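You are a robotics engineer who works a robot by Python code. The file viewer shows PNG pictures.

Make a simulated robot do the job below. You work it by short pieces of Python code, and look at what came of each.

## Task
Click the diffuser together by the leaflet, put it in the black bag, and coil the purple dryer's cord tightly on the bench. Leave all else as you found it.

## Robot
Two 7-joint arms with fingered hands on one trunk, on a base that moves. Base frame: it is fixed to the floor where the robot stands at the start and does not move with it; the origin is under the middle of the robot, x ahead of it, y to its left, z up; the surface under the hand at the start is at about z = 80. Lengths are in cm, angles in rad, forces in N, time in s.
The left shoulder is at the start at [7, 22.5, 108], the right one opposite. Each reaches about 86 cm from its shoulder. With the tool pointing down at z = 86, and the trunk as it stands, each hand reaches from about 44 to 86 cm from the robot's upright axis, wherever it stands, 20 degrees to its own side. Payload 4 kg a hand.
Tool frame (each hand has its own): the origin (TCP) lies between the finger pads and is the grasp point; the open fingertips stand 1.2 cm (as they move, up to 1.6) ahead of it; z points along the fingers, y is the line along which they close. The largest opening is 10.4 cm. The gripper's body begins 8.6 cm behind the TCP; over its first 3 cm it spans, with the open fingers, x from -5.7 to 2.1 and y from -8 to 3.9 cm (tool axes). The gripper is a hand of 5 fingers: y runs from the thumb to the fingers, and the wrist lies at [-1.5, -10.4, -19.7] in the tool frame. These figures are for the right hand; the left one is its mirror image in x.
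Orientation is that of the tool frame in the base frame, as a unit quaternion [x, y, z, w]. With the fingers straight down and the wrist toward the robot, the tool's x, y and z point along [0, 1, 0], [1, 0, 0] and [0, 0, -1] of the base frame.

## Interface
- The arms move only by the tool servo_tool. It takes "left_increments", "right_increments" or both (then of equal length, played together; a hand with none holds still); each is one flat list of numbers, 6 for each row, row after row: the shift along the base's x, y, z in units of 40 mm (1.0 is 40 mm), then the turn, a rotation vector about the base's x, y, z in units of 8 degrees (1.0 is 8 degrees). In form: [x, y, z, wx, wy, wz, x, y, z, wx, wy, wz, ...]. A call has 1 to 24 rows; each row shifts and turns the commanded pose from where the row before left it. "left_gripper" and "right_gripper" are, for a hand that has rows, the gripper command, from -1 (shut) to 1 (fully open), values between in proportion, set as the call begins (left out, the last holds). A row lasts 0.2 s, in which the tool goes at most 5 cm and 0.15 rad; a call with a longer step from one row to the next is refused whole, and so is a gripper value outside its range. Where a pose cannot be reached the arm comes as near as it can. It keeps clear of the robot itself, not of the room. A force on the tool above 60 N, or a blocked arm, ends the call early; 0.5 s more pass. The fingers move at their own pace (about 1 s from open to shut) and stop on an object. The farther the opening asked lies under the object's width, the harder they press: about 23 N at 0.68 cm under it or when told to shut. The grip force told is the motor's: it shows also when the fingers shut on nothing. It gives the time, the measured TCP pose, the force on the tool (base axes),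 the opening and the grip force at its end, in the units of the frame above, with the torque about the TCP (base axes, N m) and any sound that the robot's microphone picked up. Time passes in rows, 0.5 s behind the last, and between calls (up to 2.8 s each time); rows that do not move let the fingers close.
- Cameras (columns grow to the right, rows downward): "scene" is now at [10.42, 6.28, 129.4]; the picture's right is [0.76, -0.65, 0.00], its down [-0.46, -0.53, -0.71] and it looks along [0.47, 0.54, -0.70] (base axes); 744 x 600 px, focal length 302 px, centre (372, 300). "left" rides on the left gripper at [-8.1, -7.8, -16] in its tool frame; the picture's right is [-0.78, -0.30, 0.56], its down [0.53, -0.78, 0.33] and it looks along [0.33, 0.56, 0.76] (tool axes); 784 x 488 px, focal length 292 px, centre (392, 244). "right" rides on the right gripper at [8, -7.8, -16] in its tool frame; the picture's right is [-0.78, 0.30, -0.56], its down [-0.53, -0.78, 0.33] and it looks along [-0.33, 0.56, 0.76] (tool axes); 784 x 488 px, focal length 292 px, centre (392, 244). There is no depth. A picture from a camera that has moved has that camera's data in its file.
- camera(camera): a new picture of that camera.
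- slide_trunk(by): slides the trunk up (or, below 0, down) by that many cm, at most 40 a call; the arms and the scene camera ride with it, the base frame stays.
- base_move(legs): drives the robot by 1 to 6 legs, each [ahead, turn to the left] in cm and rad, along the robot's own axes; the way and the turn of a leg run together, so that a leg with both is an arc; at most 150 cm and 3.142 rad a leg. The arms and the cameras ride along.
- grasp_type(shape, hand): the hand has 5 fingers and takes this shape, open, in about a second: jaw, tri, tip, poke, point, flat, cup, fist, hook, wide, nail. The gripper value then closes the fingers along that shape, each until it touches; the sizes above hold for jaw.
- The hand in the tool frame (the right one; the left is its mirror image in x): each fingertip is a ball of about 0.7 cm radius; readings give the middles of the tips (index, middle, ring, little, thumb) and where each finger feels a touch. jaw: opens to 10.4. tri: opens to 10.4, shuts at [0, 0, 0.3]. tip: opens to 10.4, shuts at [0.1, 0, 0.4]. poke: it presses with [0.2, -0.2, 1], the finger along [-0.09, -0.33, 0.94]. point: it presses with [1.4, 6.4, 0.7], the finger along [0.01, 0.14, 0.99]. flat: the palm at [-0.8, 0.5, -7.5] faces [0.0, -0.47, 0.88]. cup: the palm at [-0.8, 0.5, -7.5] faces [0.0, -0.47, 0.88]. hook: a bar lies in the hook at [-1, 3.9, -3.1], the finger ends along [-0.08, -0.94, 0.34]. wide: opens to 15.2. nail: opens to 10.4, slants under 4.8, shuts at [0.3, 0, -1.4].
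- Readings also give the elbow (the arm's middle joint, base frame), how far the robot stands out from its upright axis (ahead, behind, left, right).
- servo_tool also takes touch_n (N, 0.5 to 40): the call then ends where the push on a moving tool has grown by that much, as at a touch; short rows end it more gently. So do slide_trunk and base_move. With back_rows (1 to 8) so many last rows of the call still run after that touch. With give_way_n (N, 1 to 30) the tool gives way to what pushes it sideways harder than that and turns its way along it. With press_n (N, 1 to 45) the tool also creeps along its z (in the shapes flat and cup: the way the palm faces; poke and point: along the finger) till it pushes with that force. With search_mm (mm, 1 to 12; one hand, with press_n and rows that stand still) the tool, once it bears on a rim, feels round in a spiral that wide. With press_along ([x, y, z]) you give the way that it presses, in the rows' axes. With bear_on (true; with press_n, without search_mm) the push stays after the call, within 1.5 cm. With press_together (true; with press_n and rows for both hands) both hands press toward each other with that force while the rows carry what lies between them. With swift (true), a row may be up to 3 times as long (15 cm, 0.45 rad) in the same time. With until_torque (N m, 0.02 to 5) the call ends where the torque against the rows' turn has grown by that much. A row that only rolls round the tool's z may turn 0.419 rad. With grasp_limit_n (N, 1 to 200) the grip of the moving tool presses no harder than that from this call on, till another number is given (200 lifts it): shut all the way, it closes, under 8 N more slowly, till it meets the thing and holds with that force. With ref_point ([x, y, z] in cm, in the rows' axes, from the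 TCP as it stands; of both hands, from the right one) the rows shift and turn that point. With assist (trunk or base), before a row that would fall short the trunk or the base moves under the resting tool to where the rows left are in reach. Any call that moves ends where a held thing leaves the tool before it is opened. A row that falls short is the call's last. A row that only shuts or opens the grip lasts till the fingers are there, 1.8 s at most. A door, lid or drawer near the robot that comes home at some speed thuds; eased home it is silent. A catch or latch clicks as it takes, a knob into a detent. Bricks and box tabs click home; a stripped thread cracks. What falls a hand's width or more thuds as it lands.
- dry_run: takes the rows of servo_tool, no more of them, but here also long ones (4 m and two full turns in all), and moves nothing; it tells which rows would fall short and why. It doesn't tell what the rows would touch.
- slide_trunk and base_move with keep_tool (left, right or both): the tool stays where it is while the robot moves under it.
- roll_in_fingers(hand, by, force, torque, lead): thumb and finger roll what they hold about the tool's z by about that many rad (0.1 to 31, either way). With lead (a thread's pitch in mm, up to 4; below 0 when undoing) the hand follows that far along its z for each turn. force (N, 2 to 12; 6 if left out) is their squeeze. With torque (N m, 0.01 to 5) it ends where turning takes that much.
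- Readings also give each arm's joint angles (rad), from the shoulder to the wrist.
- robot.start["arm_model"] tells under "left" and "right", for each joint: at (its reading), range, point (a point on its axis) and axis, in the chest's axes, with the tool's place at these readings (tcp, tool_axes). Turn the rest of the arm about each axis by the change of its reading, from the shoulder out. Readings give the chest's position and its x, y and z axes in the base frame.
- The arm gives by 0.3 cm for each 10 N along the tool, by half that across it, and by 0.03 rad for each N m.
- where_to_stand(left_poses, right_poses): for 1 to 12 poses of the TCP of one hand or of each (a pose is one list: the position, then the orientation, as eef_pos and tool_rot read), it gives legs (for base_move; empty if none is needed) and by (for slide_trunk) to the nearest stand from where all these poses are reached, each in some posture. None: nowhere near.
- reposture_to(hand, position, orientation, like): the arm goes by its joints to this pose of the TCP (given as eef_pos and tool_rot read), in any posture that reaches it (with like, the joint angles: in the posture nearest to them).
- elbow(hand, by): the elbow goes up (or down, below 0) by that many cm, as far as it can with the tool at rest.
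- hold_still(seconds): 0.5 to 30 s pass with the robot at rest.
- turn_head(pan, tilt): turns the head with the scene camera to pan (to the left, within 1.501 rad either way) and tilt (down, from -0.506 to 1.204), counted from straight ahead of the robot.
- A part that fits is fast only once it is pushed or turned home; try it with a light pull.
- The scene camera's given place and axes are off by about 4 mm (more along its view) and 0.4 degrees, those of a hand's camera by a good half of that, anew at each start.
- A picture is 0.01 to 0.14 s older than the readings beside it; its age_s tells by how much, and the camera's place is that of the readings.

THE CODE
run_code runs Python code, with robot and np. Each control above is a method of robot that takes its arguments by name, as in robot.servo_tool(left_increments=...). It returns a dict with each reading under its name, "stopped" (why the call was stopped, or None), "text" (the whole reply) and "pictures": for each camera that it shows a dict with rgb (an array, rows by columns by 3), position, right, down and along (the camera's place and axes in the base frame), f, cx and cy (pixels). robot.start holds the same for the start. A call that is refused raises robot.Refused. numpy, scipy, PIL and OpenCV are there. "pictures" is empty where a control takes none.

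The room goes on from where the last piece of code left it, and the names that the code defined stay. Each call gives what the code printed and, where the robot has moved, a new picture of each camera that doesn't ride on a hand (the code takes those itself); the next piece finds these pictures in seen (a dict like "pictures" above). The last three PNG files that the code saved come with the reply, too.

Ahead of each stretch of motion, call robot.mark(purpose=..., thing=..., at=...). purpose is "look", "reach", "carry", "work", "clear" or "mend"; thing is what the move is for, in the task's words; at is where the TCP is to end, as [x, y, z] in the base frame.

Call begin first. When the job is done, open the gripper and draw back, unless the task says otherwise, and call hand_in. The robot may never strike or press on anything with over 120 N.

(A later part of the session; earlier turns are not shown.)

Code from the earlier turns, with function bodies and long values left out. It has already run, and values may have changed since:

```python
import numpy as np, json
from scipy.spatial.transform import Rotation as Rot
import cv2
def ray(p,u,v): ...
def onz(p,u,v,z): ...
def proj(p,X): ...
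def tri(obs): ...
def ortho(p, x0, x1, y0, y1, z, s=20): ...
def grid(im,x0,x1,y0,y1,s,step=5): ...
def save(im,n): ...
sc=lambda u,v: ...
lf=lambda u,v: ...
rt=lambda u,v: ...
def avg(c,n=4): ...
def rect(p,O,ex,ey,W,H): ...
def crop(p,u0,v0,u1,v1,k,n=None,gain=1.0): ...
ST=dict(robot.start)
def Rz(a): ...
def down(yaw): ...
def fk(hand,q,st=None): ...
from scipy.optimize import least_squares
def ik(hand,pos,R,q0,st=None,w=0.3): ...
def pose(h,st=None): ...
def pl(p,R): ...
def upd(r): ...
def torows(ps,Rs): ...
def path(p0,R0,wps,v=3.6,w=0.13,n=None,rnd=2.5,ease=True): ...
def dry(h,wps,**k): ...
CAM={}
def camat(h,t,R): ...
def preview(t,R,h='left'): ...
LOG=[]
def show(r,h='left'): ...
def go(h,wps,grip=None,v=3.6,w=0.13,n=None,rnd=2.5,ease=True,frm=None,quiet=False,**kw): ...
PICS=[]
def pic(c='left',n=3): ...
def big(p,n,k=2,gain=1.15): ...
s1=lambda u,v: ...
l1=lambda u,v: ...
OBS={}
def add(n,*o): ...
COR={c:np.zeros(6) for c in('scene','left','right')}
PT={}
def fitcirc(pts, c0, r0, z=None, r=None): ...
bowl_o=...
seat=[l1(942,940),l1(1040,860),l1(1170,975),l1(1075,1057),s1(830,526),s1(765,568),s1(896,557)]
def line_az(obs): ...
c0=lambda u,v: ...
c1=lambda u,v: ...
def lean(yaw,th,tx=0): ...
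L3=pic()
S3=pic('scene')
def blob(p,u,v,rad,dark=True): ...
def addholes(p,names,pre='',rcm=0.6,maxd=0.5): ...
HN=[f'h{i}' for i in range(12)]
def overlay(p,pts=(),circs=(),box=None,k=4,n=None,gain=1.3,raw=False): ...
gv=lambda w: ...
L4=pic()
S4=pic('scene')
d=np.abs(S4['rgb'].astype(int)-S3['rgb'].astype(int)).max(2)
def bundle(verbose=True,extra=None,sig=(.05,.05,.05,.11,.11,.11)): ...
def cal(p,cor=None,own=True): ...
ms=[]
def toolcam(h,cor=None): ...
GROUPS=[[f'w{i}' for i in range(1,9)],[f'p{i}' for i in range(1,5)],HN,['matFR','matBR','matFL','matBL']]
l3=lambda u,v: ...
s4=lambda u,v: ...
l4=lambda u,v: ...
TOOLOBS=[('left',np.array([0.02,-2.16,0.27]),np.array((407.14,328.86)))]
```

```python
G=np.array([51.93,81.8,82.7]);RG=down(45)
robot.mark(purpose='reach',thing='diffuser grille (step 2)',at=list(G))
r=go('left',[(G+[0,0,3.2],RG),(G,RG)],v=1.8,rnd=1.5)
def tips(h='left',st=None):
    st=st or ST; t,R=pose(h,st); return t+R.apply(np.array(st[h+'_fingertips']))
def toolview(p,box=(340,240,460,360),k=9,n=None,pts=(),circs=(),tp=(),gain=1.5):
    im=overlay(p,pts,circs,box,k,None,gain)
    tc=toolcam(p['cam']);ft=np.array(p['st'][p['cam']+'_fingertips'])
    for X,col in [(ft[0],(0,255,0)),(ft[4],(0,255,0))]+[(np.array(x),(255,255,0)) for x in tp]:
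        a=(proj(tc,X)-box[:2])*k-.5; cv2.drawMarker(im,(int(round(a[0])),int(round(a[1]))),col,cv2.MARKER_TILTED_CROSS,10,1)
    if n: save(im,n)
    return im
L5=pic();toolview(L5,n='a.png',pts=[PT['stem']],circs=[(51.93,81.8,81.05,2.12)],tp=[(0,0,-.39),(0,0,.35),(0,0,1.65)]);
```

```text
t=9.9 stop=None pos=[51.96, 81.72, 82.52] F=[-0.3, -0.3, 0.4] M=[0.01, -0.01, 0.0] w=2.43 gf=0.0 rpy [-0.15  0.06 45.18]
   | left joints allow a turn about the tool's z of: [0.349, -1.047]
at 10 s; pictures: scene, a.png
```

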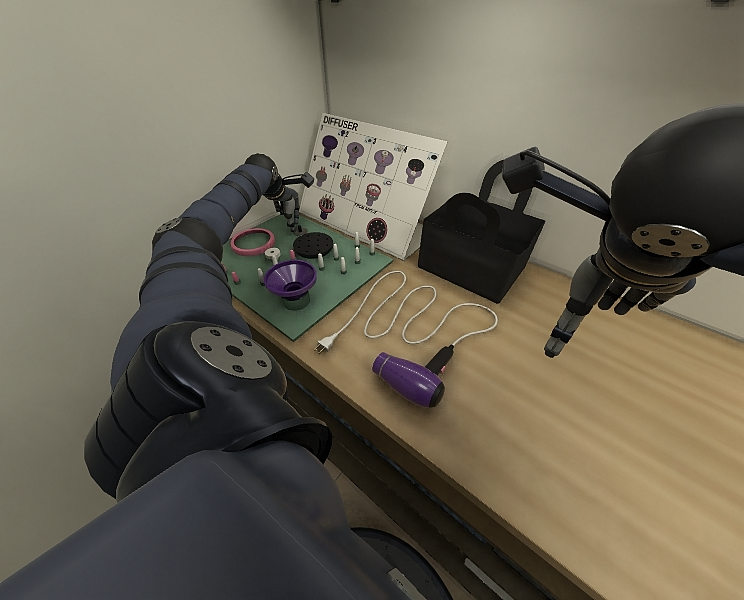

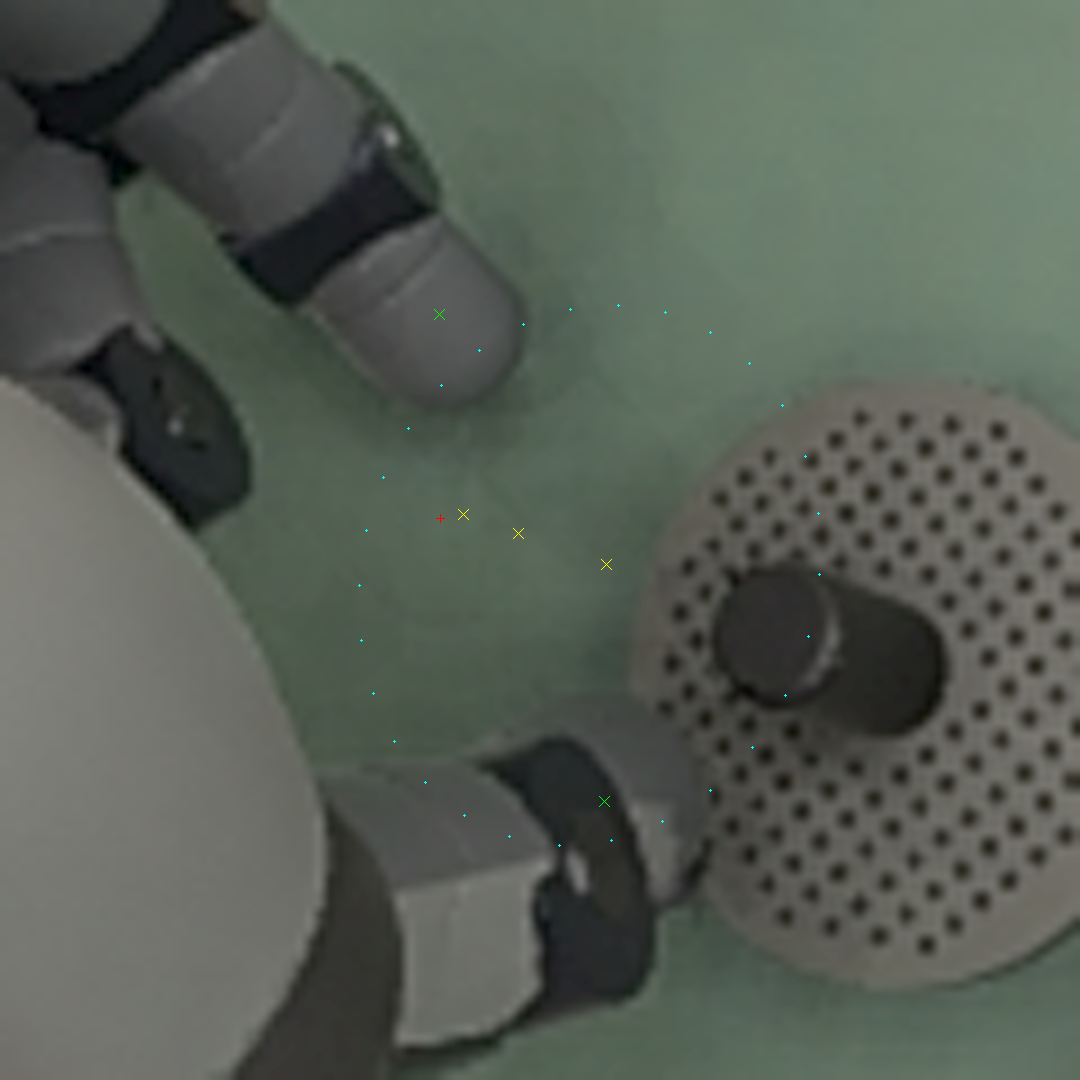

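```python
big(L5,'a.png')
print(onz(cal(L5),340+776/9,240+636/9,83.09))
r=upd(robot.hold_still(seconds=1.0));show(r)
L6=pic();toolview(L6,box=(360,240,520,380),k=8,n='b.png');
```

```text
[51.99 78.83 83.09]
t=10.9 stop=None pos=[51.97, 81.73, 82.52] F=[0.2, 0.4, 0.4] M=[-0.02, 0.02, -0.02] w=2.47 gf=0.1 rpy [-0.15  0.06 45.18]
   | left_mean force: [0.06, -0.21, 0.61]
   | left_touch: [-, -, -, -, [-0.4, -2.37, 1.24]]
   | right_mean force: [0.06, -0.31, 0.14]
at 11 s; pictures: scene, a.png, b.png
```

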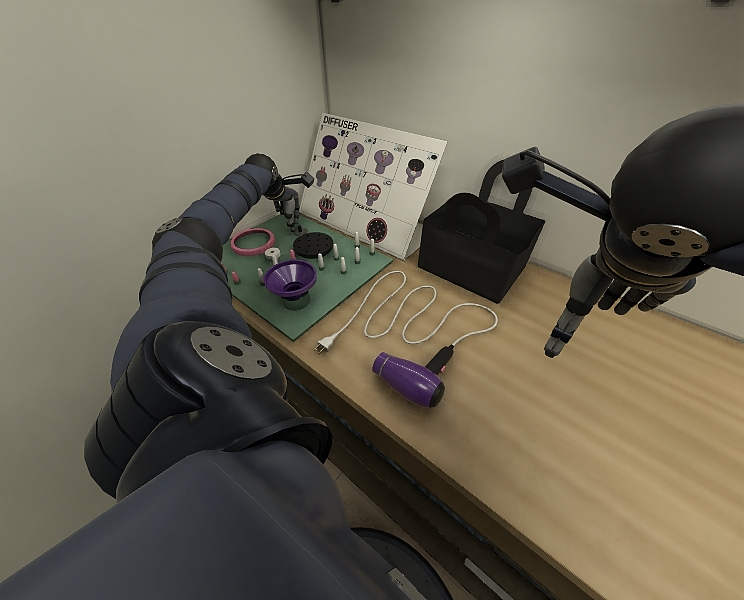

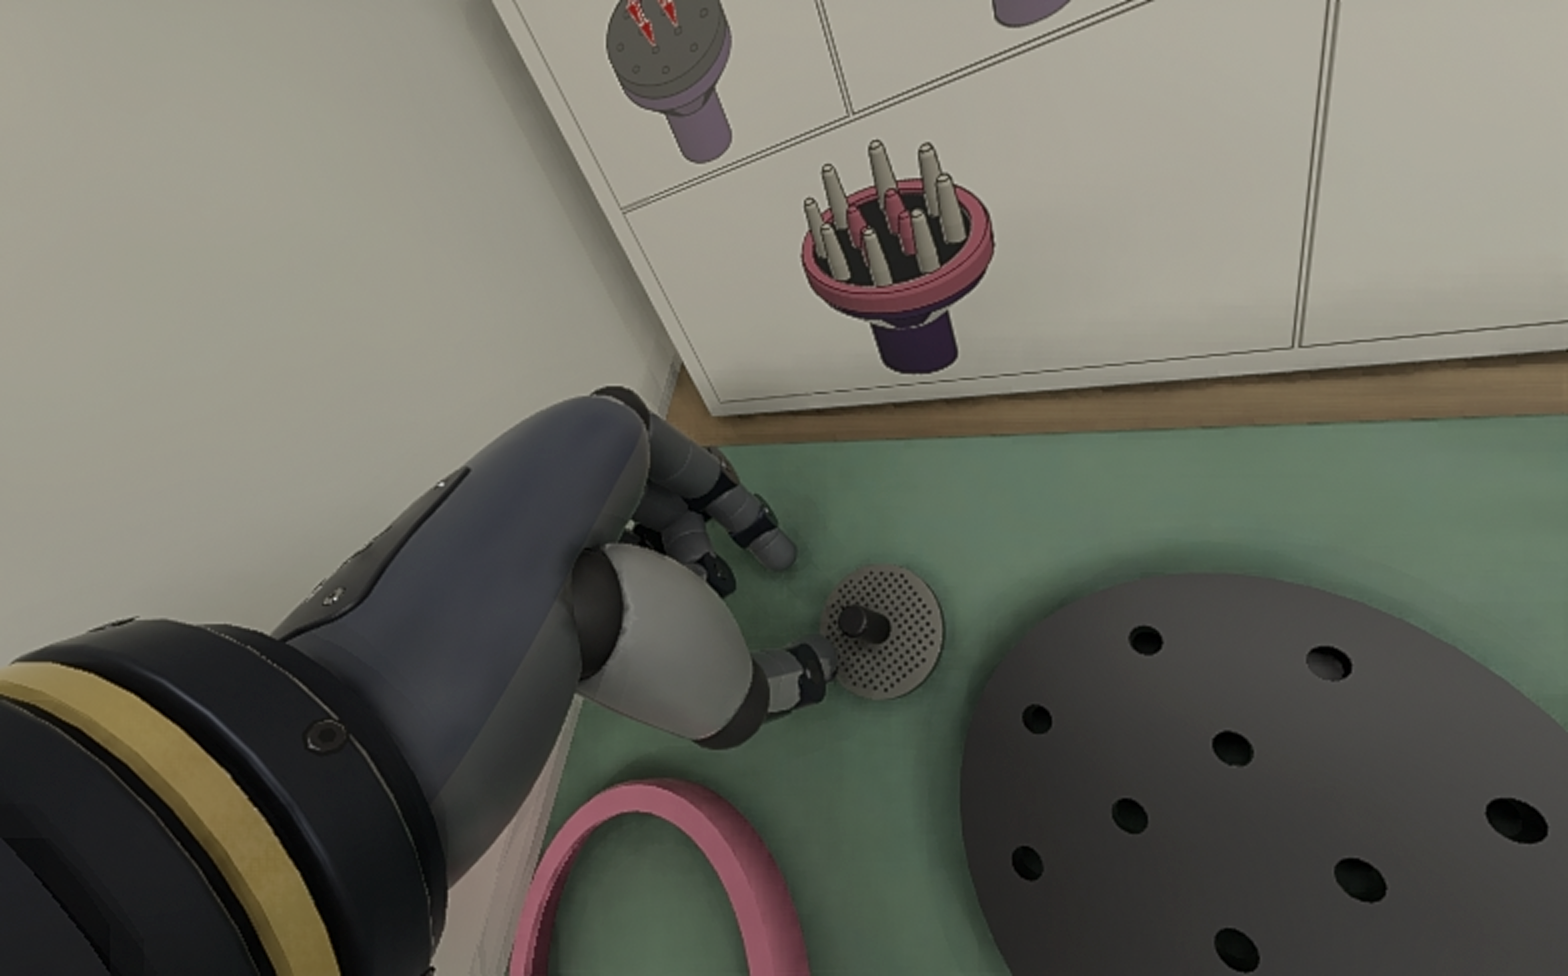

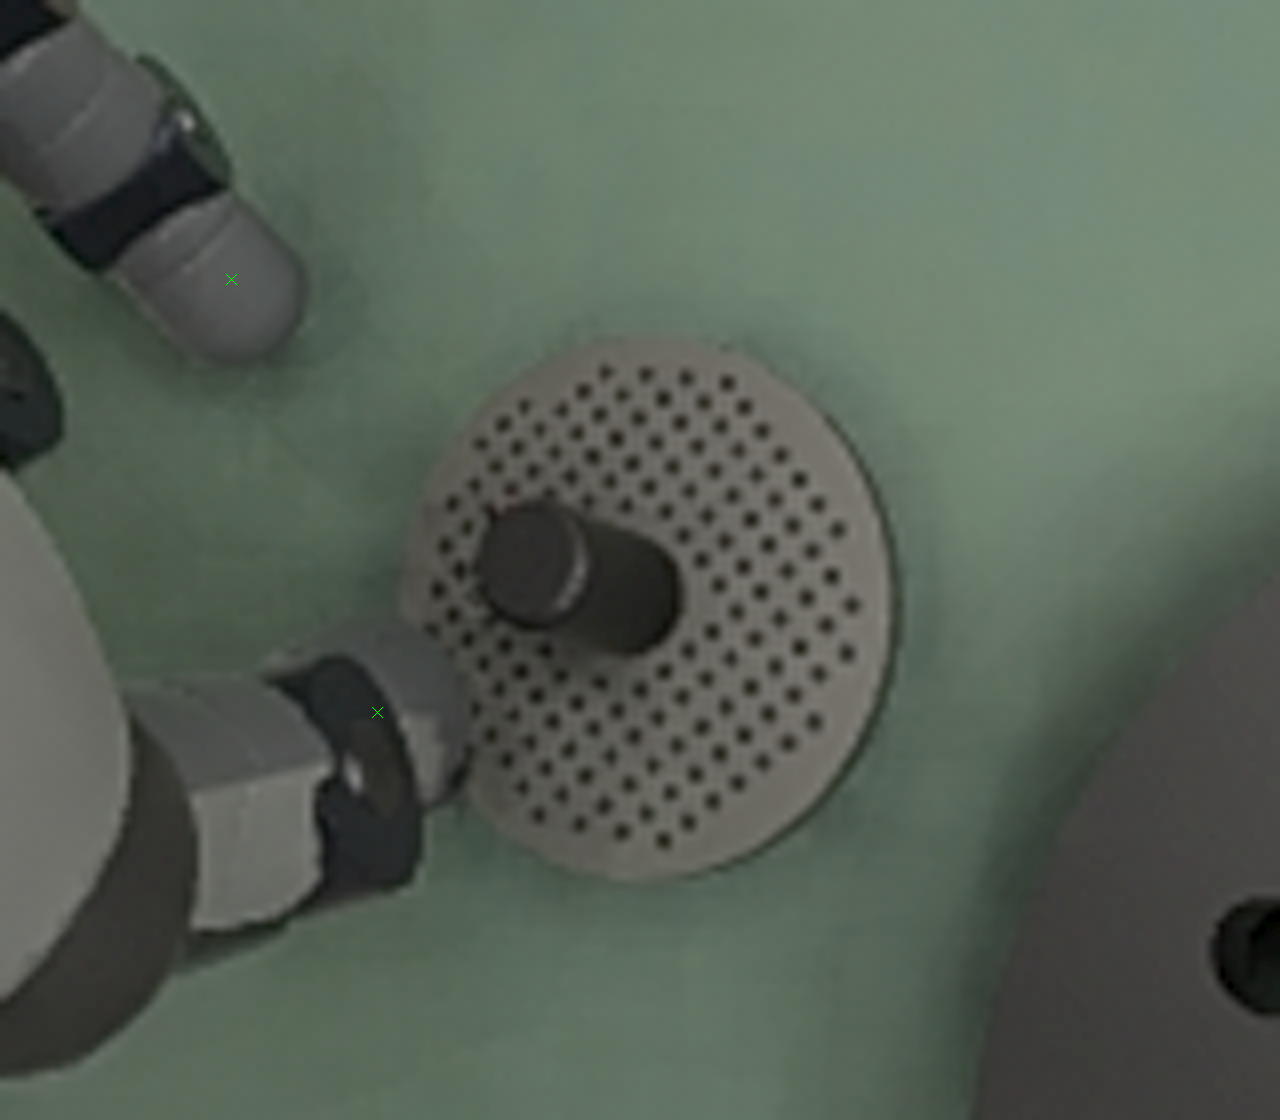

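```python
addholes(L5,HN,rcm=0.6,maxd=0.5)
bundle(False)
print(PT['h0'],PT['w1'],PT['matBL'])
l6=lambda u,v:(L6,360+u/8,240+v/8)
L6['d']=L5['d']
c,_=fitcirc([l6(403,580),l6(650,336),l6(890,600),l6(650,882),l6(480,405),l6(820,420),l6(830,790),l6(500,835)],(52,79,81.25),2,z=81.25);print(c,_)
for z in (83.1,83.3,83.5): print(onz(cal(L6),*l6(535,565)[1:],z))
```

```text
[('h0', [2.4, 2.5]), ('h1', [2.6, 2.6]), ('h2', [4.9, 1.0]), ('h3', [5.2, 3.5]), ('h7', [2.5, 2.7]), ('h8', [2.9, 2.6]), ('h9', [3.1, 2.7]), ('h10', [4.6, 3.4])]
{'scene': array([-0.18, -0.02, -1.05, -0.29,  0.31,  0.43]), 'left': array([-0.02, -0.06, -0.44,  0.13,  0.32,  0.08]), 'right': array([ 0.02, -0.  ,  0.36,  0.07,  0.03,  0.  ])}
D [0.05 0.04 0.07 0.07 0.06 0.11]
tool obs [[0.1, 0.3]]
[51.38 73.41 82.79] [32.93 64.72 85.7 ] [56.59 93.24 80.91]
[52.03 78.93 81.25  2.17] [-0.03  0.01 -0.   -0.    0.04 -0.03  0.03 -0.  ]
[52.04 78.84 83.1 ]
[52.04 78.73 83.3 ]
[52.05 78.62 83.5 ]
at 11 s; pictures: none, as the robot has not moved
```

```python
def rel(p): return cal(p,own=False)
q=rel(L6); t,R=pose('left')
pts=np.array([onz(q,*l6(*a)[1:],81.27) for a in [(403,580),(650,336),(890,600),(650,882),(480,405),(820,420),(830,790),(500,835)]])
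def circ2(pts):
    A=np.c_[2*pts[:,:2],np.ones(len(pts))];b=(pts[:,:2]**2).sum(1);x=np.linalg.lstsq(A,b,rcond=None)[0];return np.r_[x[:2],np.sqrt(x[2]+x[:2]@x[:2])]
c=circ2(pts);print(c)
G=np.array([c[0],c[1],82.85])
robot.mark(purpose='reach',thing='diffuser grille (step 2)',at=list(G))
mid=t+R.apply([-0.2,-1.9,0])+[0,0,0.5]
r=go('left',[(mid,down(45)),(G,down(45))],v=1.0,rnd=1.0)
L7=pic();toolview(L7,n='a.png',tp=[(0,0,-.39),(0,0,.35),(0,0,1.58)]);
```

```text
[52.02 78.88  2.16]
t=12.4 stop=None pos=[52.01, 78.89, 82.96] F=[0.5, -0.2, 1.1] M=[-0.01, -0.01, 0.0] w=2.47 gf=0.2 rpy [-0.15  0.06 45.18]
   | left joints allow a turn about the tool's z of: [0.698, -1.396]
at 12 s; pictures: scene, a.png
```

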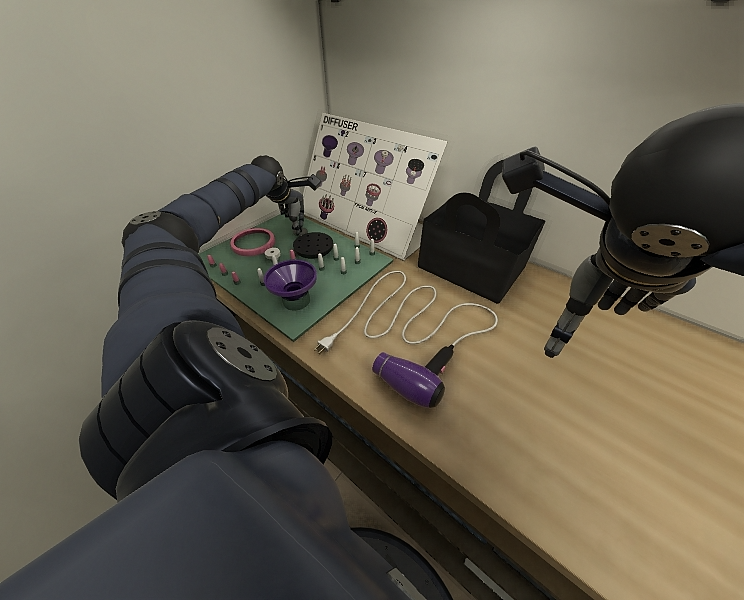

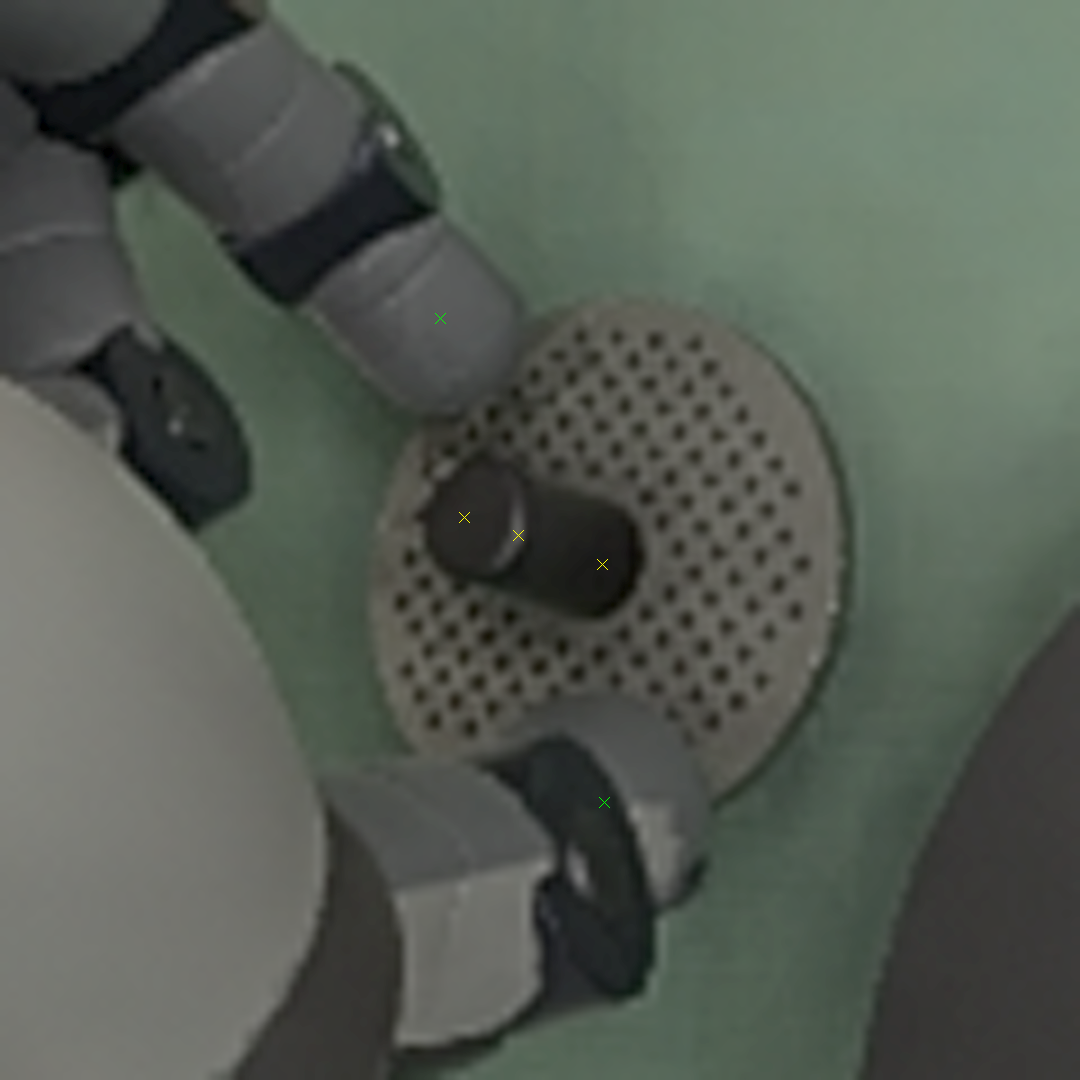

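```python
def rows(h,inc,grip=None,**kw):
    # inc: list of [dx,dy,dz] in cm, or with 3 more numbers in degrees
    flat=[]
    for a in inc:
        a=list(a)+[0]*(6-len(a)); flat+=[float(x)/4 for x in a[:3]]+[float(x)/8 for x in a[3:]]
    a={h+'_increments':flat}
    if grip is not None: a[h+'_gripper']=float(grip)
    r=upd(robot.servo_tool(**a,**kw)); LOG.append(r['text']); show(r,h); return r
r=rows('left',[[0,0,-0.12],[0,0,0],[0,0,0]],grip=-1,grasp_limit_n=18)
print(r['left_fingertips'])
L8=pic();toolview(L8,n='a.png',tp=[(0,0,-.39),(0,0,.35),(0,0,1.58)]);
```

```text
t=13.5 stop=None pos=[52.02, 78.9, 82.94] F=[0.4, 0.2, -0.7] M=[-0.01, -0.01, -0.02] w=0.27 gf=17.8 rpy [-0.15  0.06 45.18]
   | left_mean force: [0.19, -0.16, 0.09]
   | left_touch: [[-0.11, 0.24, 0.48], -, -, -, [-0.12, -0.74, 0.39]]
   | right_mean force: [-0.08, -0.11, 0.11]
   | left joints allow a turn about the tool's z of: [0.698, -1.396]
[[-0.09, 0.67, 0.51], [0.92, -0.32, -4.66], [2.52, -0.7, -5.57], [3.68, -0.79, -6.24], [-0.04, -1.26, 0.31]]
at 13 s; pictures: scene, a.png
```

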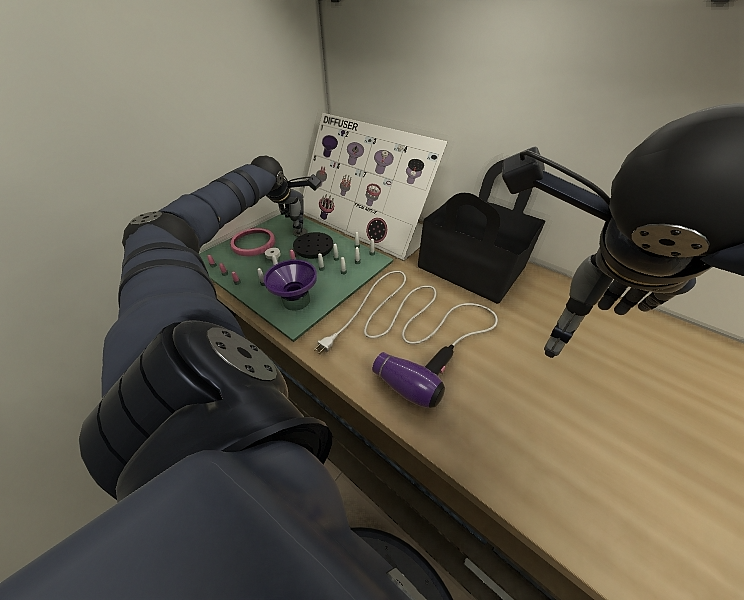

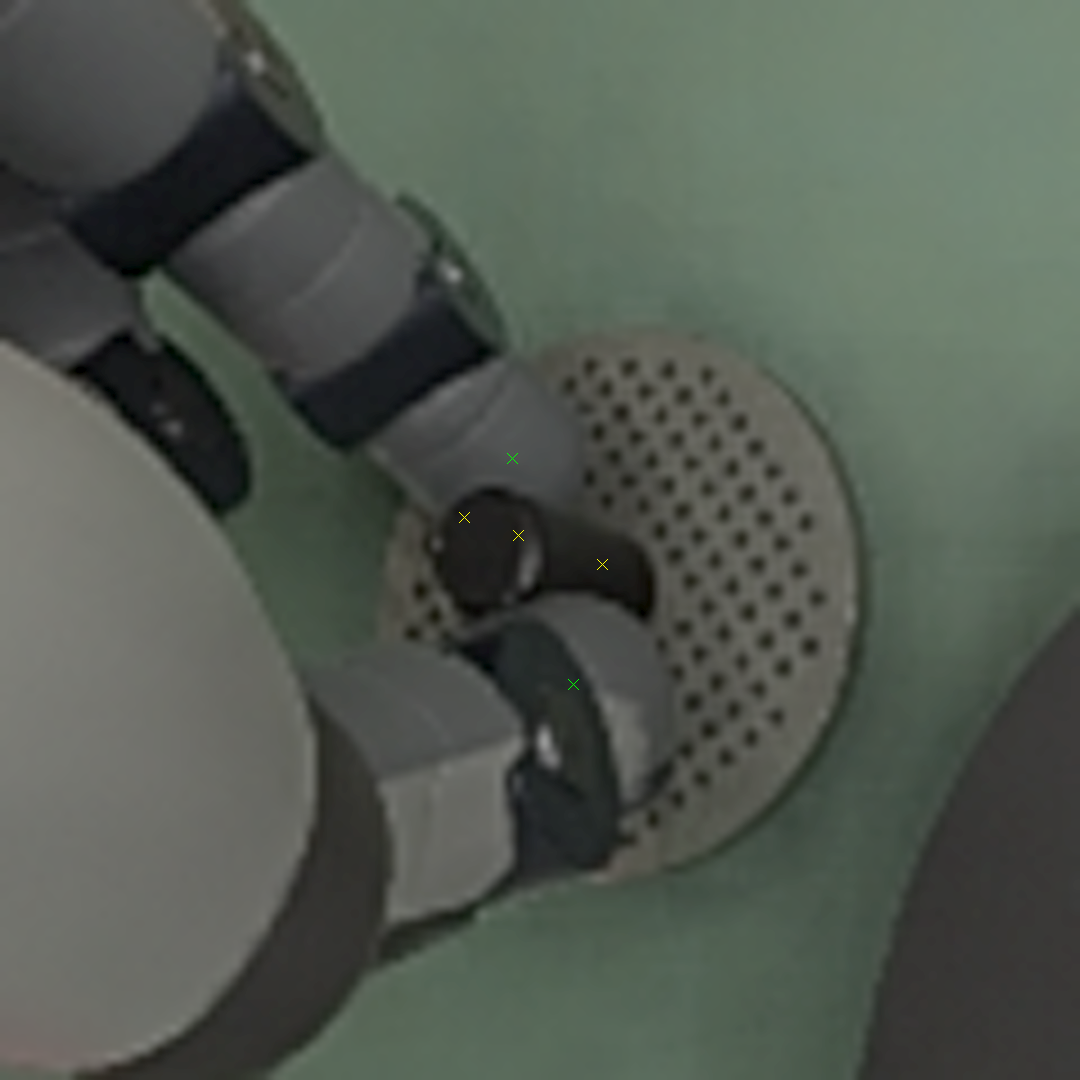

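```python
l3b=lambda u,v:(L3,310+u/4,150+v/4)
B=fitcirc(bowl_o+[l3b(822,1060),l3b(1050,826),l3b(870,895),l3b(1300,915),l3b(900,1270)],(35,54,90),6);print(B)
print(fitcirc(seat+[l3b(1009,1065),l3b(1090,990),l3b(1251,1150),l3b(1170,1222)],(35,54,86),2))
BC=B[0][:2].copy()
off=down(45).apply([-0.11,-0.25,0])
T=np.r_[BC-off[:2],89.6]
robot.mark(purpose='carry',thing='diffuser grille (step 2)',at=list(T))
t,R=pose('left')
r=go('left',[(t+[-0.5,-0.8,7],None),(np.r_[T[:2]+[1.5,2.3],94],None),(T+[0,0,1.5],down(45)),(T,down(45))],v=3.2,rnd=3)
L9=pic();overlay(L9,[],[list(B[0])],(330,200,620,440),5,'a.png',gain=1.8);
```

```text
(array([35.9 , 54.36, 88.65,  5.43]), array([ 0.04,  0.08,  0.02,  0.01, -0.12, -0.08,  0.06,  0.09,  0.12, -0.1 , -0.27,  0.11,  0.06, -0.05,  0.09,  0.01, -0.  ,  0.15, -0.1 , -0.11]))
(array([35.88, 54.35, 84.93,  2.17]), array([ 0.02, -0.03,  0.  ,  0.  ,  0.  , -0.05,  0.05,  0.04, -0.04, -0.02,  0.02]))
t=16.7 stop=None pos=[36.07, 54.58, 89.66] F=[-0.7, 0.0, 0.2] M=[0.02, -0.03, -0.02] w=0.19 gf=17.6 rpy [-0.06 -0.15 44.97]
   | left_touch: [[-0.02, 0.36, 0.38], -, -, -, [-0.16, -0.73, 0.3]]
   | left joints allow a turn about the tool's z of: [0.349, -1.92]
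at 17 s; pictures: scene, a.png
```

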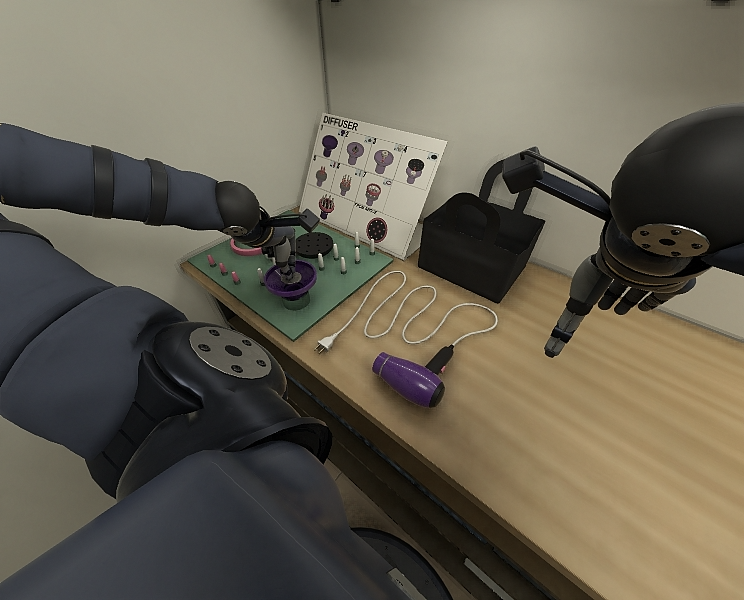

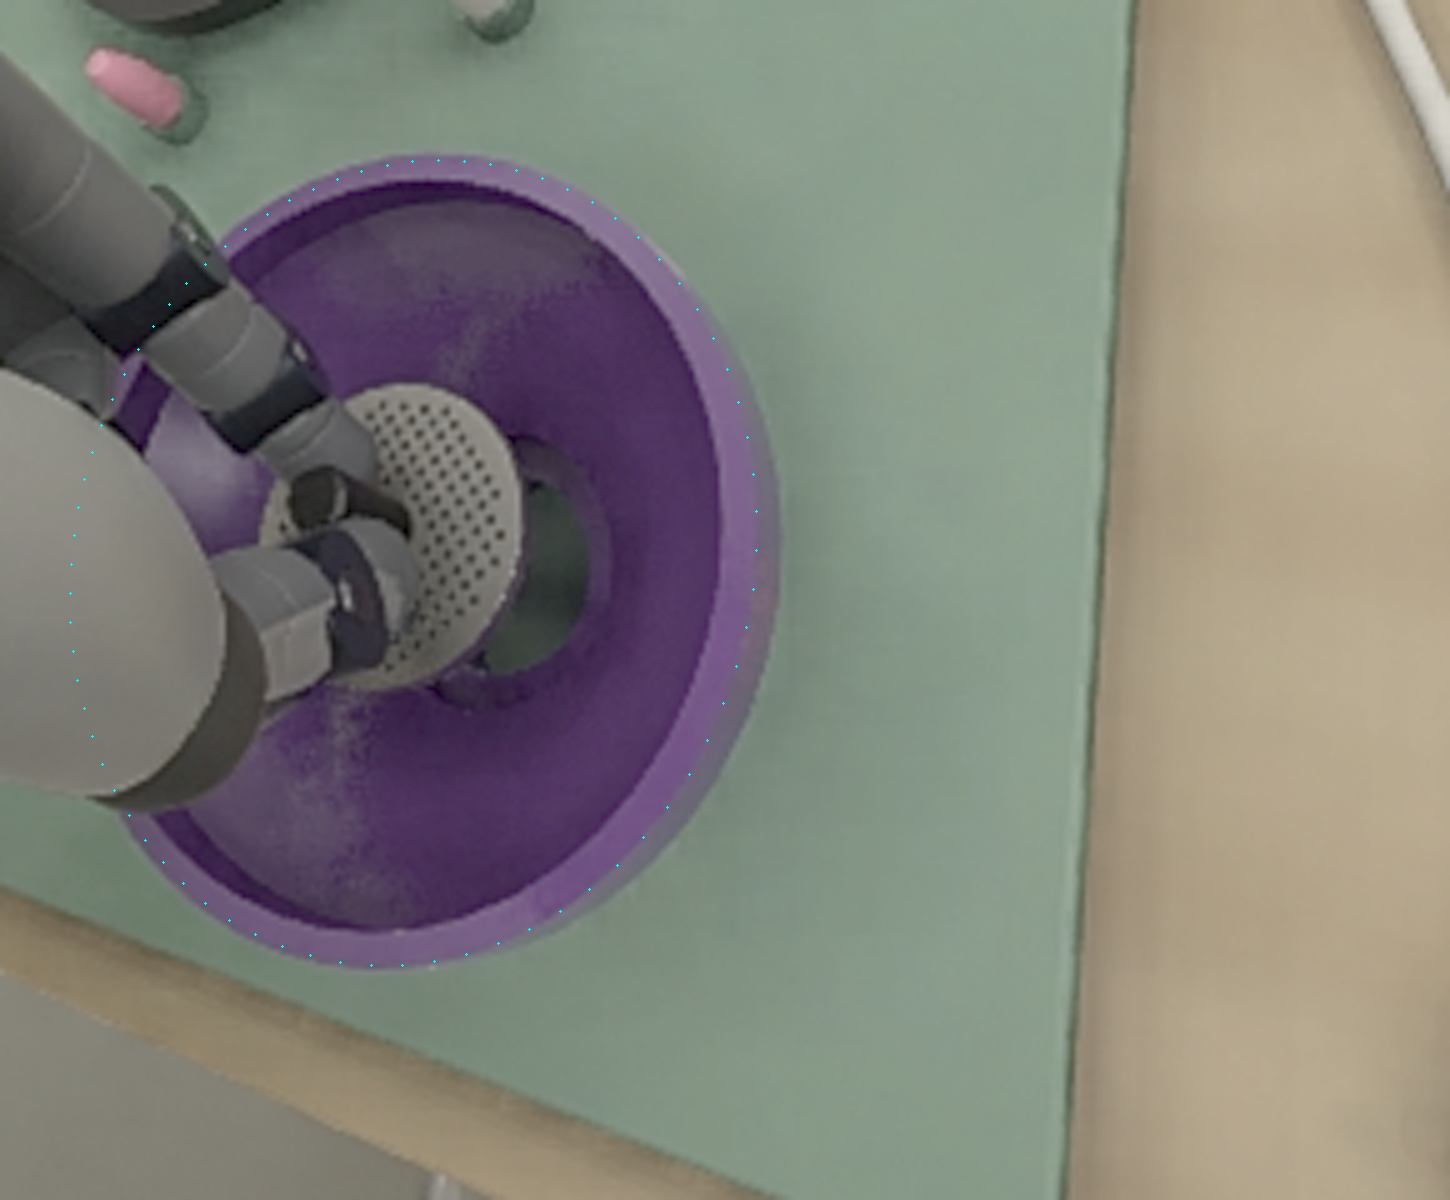

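```python
print(ST['left_fingertips'])
a=toolview(L8,box=(360,260,450,350),k=8);b=toolview(L9,box=(360,260,450,350),k=8)
save(np.hstack([a,b]),'a.png')
from scipy.ndimage import map_coordinates, gaussian_filter
def edgefit(q,rgb,c,r,angs=None,free=('x','y'),srch=3,iters=3,tilt=(0,0),mask=None,minstep=6,verbose=True):
    img=gaussian_filter(rgb.astype(float),(0.6,0.6,0))
    x=dict(x=c[0],y=c[1],z=c[2],r=r,tx=tilt[0],ty=tilt[1])
    angs=np.radians(np.arange(0,360,5)) if angs is None else np.radians(angs)
    def P(x,an):
        R=Rot.from_rotvec(np.radians([x['tx'],x['ty'],0]))
        return proj(q,np.array([x['x'],x['y'],x['z']])+R.apply(x['r']*np.stack([np.cos(an),np.sin(an),0*an],1)))
    for it in range(iters):
        uv=P(x,angs);tg=P(x,angs+.01)-uv;tg/=np.linalg.norm(tg,axis=1)[:,None];nn=np.stack([tg[:,1],-tg[:,0]],1)
        s=np.arange(-srch,srch+.01,.25)
        S=uv[:,None]+s[None,:,None]*nn[:,None]-.5
        prof=np.stack([map_coordinates(img[...,k],[S[...,1],S[...,0]],order=3,mode='nearest') for k in range(3)],-1)
        g=np.linalg.norm(np.gradient(prof,.25,axis=1),axis=2)
        j=g.argmax(1);ok=(j>0)&(j<len(s)-1)&(g.max(1)>minstep)
        if mask is not None: ok&=mask(uv)
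        E=uv+s[j][:,None]*nn
        def f(v):
            xx=dict(x);xx.update(zip(free,v));return ((P(xx,angs)-E)*nn).sum(1)[ok]
        sol=least_squares(f,[x[k] for k in free],loss='cauchy',f_scale=.35);x.update(zip(free,sol.x));srch=max(1.5,srch*.7)
    if verbose: print({k:round(float(v),3) for k,v in x.items()},'n',ok.sum(),'inl',(np.abs(sol.fun)<.5).sum(),'med',round(np.median(np.abs(sol.fun)),2))
    return x
tc=toolcam('left')
for p in (L7,L8,L9):
    c=(0,0,1.6) if p is L7 else (-.1,-.25,1.6)
    edgefit(tc,p['rgb'],c,2.16,angs=np.r_[95:250:4,-10:40:4],free=('x','y','z','tx','ty'),srch=4,minstep=3)
edgefit(rel(L9),L9['rgb'],(35.9,54.36,88.65),4.97,free=('x','y','z','r'),srch=3)
```

```text
[[-0.11, 0.54, 0.46], [0.89, -0.24, -5.86], [2.55, -0.39, -6.44], [3.71, -0.56, -7.03], [-0.01, -1.26, 0.37]]
{'x': 0.352, 'y': 0.56, 'z': 2.673, 'r': 2.16, 'tx': -5.392, 'ty': -6.085} n 47 inl 34 med 0.18
{'x': 0.292, 'y': 0.072, 'z': 2.376, 'r': 2.16, 'tx': -2.142, 'ty': -3.325} n 39 inl 32 med 0.07
{'x': 0.329, 'y': 0.135, 'z': 2.441, 'r': 2.16, 'tx': -0.16, 'ty': -3.261} n 48 inl 44 med 0.14
{'x': 11.468, 'y': 870.066, 'z': -1140.966, 'r': 369.292, 'tx': 0.0, 'ty': 0.0} n 55 inl 54 med 0.02
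at 17 s; pictures: a.png
```

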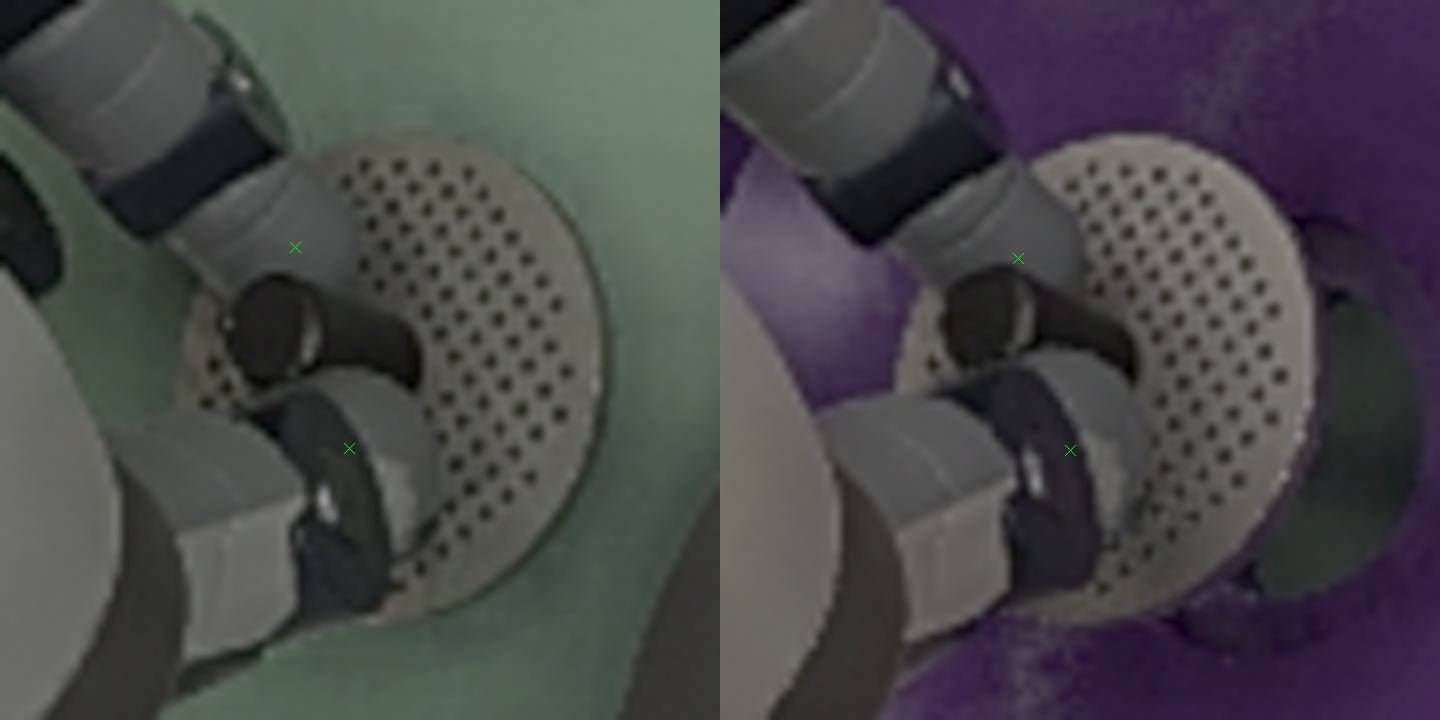

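```python
x=edgefit(rel(L9),L9['rgb'],(35.9,54.36,88.65),4.97,free=('x','y','r'),srch=3)
t,R=pose('left');off=R.apply([-0.1,-0.22,0])
T=np.array([x['x']-off[0],x['y']-off[1],87.4]);print(T)
robot.mark(purpose='work',thing='diffuser grille (step 2)',at=[T[0],T[1],86.6])
r=go('left',[(T,R)],v=1.0)
r=rows('left',[[0,0,0]]*8,press_n=14,search_mm=3)
```

```text
{'x': 35.895, 'y': 54.467, 'z': 88.65, 'r': 5.114, 'tx': 0.0, 'ty': 0.0} n 55 inl 54 med 0.02
[35.98 54.69 87.4 ]
t=18.0 stop=None pos=[35.88, 54.57, 87.08] F=[0.1, -0.3, 0.0] M=[-0.01, 0.02, -0.02] w=0.19 gf=17.7 rpy [-0.06 -0.15 44.97]
   | left_touch: [[-0.1, 0.3, 0.42], -, -, -, [-0.09, -0.67, 0.31]]
   | left joints allow a turn about the tool's z of: [0.349, -1.92]
t=20.4 stop=stopped in row 8 (left hand): it sank and bears again, or is held from two sides; the commanded pose is now the measured one pos=[35.99, 54.62, 86.2] F=[-0.4, -0.3, 4.6] M=[-0.01, 0.02, -0.01] w=0.21 gf=17.6 rpy [-0.2  -0.7  44.97]
   | left_mean force: [0.19, -0.49, 5.51]
   | left_touch: [[-0.07, 0.15, 0.39], -, -, -, [-0.07, -0.81, 0.32]]
   | right_mean force: [-0.01, 0.09, 0.05]
   | left joints allow a turn about the tool's z of: [0.524, -1.92]
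   | the left tool went since the first touch: [0.07, 0.01, -0.1]
   | heard: snap
   | stopped in row 8 (left hand): it sank and bears again, or is held from two sides; the commanded pose is now the measured one
at 20 s; pictures: scene
```

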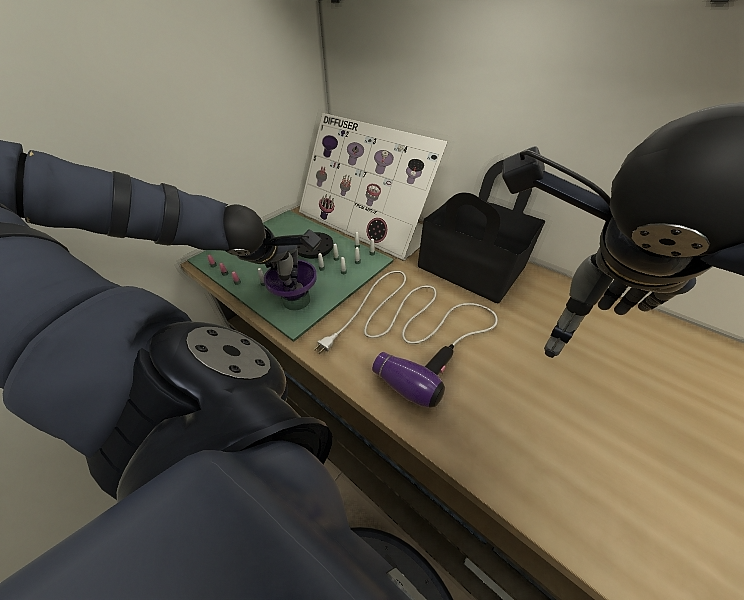

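```python
L10=pic()
x0=edgefit(rel(L10),L10['rgb'],(35.9,54.46,88.65),5.11,free=('x','y','z'),srch=3)
r=rows('left',[[0,0,0.25],[0,0,0.25],[0,0,0],[0,0,0],[0,0,0]],touch_n=9)
L11=pic()
x1=edgefit(rel(L11),L11['rgb'],(35.9,54.46,88.9),5.11,free=('x','y','z'),srch=4)
save(np.hstack([crop(p,320,200,500,420,4.3,None,1.6) for p in (L10,L11)]),'a.png')
```

```text
{'x': 35.785, 'y': 54.567, 'z': 88.701, 'r': 5.11, 'tx': 0.0, 'ty': 0.0} n 51 inl 50 med 0.01
t=21.6 stop=None pos=[36.11, 54.78, 86.29] F=[0.2, -0.2, -0.2] M=[0.02, -0.01, 0.05] w=0.3 gf=18.1 rpy [-0.1  -0.66 44.97]
   | left_mean force: [0.12, -0.05, -0.8]
   | left_touch: [[-0.25, 0.31, 0.4], -, -, -, [-0.24, -0.67, 0.29]]
   | right_mean force: [-0.17, -0.01, -0.51]
   | left joints allow a turn about the tool's z of: [0.524, -1.92]
{'x': 36.08, 'y': 54.616, 'z': 88.977, 'r': 5.11, 'tx': 0.0, 'ty': 0.0} n 54 inl 30 med 0.36
at 22 s; pictures: scene, a.png
```

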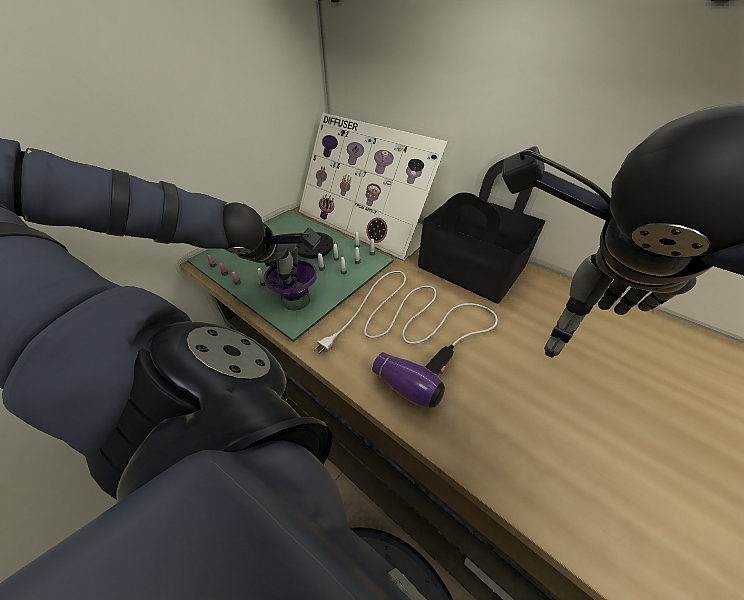

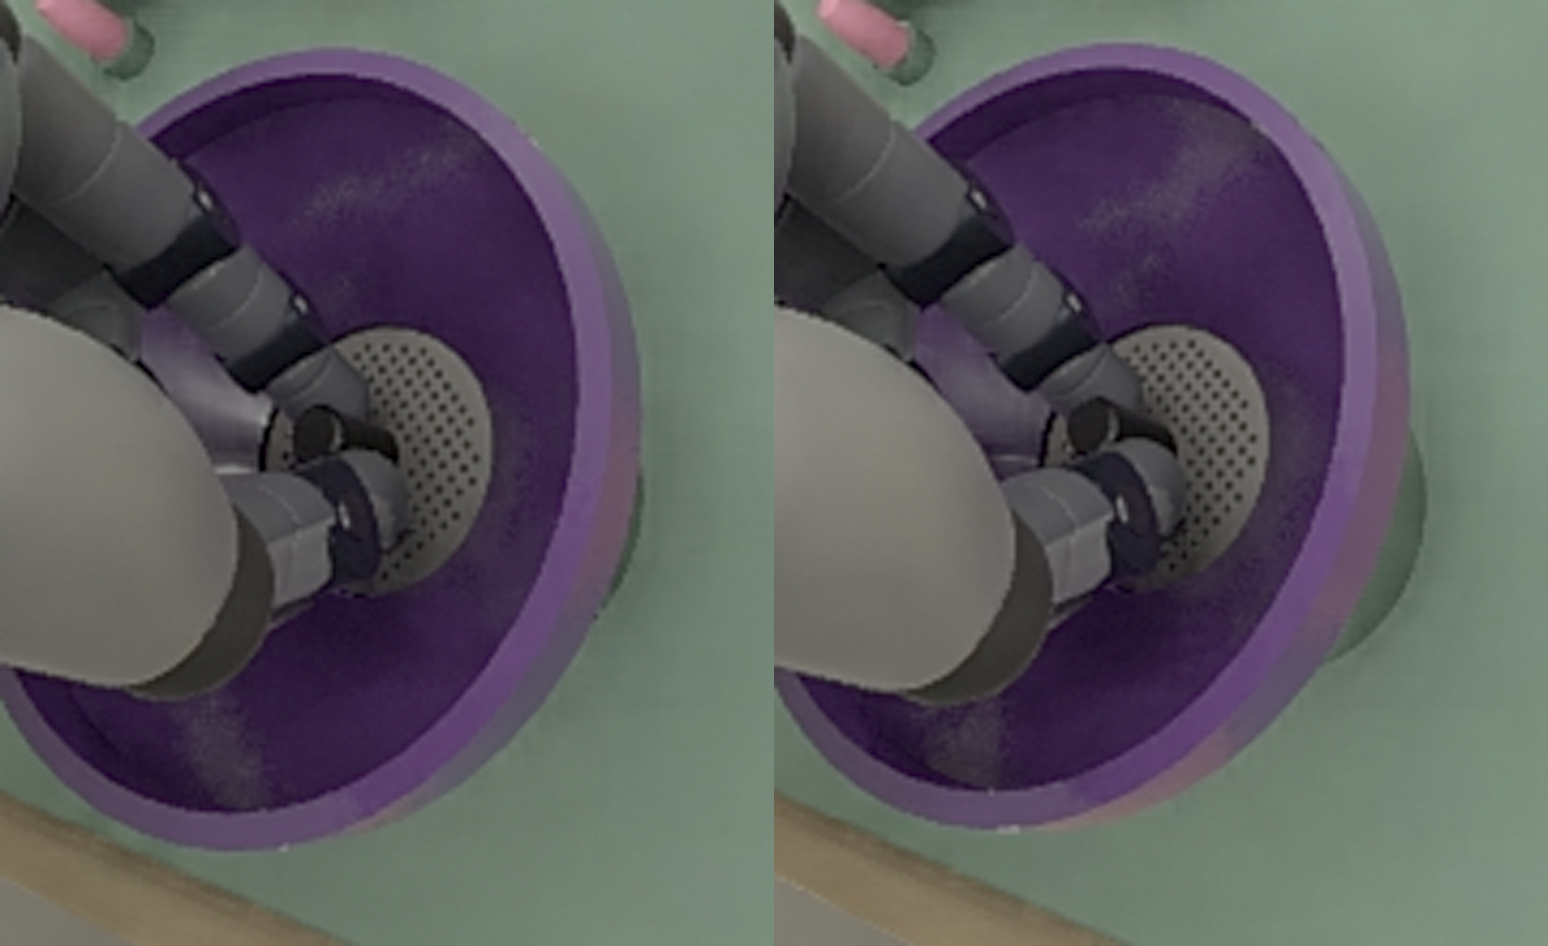

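```python
r=rows('left',[[-0.06,-0.1,-0.2]])
robot.mark(purpose='clear',thing='diffuser grille (step 2)',at=[36,54.7,90.5])
r=rows('left',[[0,0,0],[0,0,0],[0,0,0.6],[0,0,1.6],[0,0,2.2]],grip=gv(2.0))
H=PT['hub']
robot.mark(purpose='reach',thing='diffuser hub (step 3)',at=[H[0],H[1],87])
t,R=pose('left')
r=go('left',[(t+[0.5,2.5,2],None),((H[0],H[1]-1,91),None),((H[0],H[1],87.3),down(20))],grip=gv(5.2),v=3,rnd=3)
L12=pic();big(L12,'a.png')
overlay(L12,list(PT.values()),[(H[0],H[1],H[2],1.89)],(340,230,520,400),7,'b.png');
```

```text
t=22.2 stop=None pos=[35.87, 54.54, 86.3] F=[0.1, 0.7, -0.5] M=[0.03, -0.01, 0.03] w=0.29 gf=18.9 rpy [-0.05 -0.77 44.97]
   | left_touch: [[-0.07, 0.25, 0.47], -, -, -, [-0.14, -0.68, 0.25]]
   | left joints allow a turn about the tool's z of: [0.524, -1.92]
t=24.6 stop=None pos=[35.98, 54.7, 90.86] F=[-0.5, 0.0, -0.8] M=[-0.01, 0.03, -0.01] w=2.21 gf=0.0 rpy [-0.05 -0.77 44.97]
   | left joints allow a turn about the tool's z of: [0.349, -2.793]
t=27.1 stop=None pos=[39.56, 71.93, 87.12] F=[-0.5, -0.5, 0.0] M=[0.0, 0.0, -0.04] w=5.19 gf=0.0 rpy [-0.29  0.22 20.2 ]
   | left joints allow a turn about the tool's z of: [1.396, -2.094]
at 27 s; pictures: scene, a.png, b.png
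```

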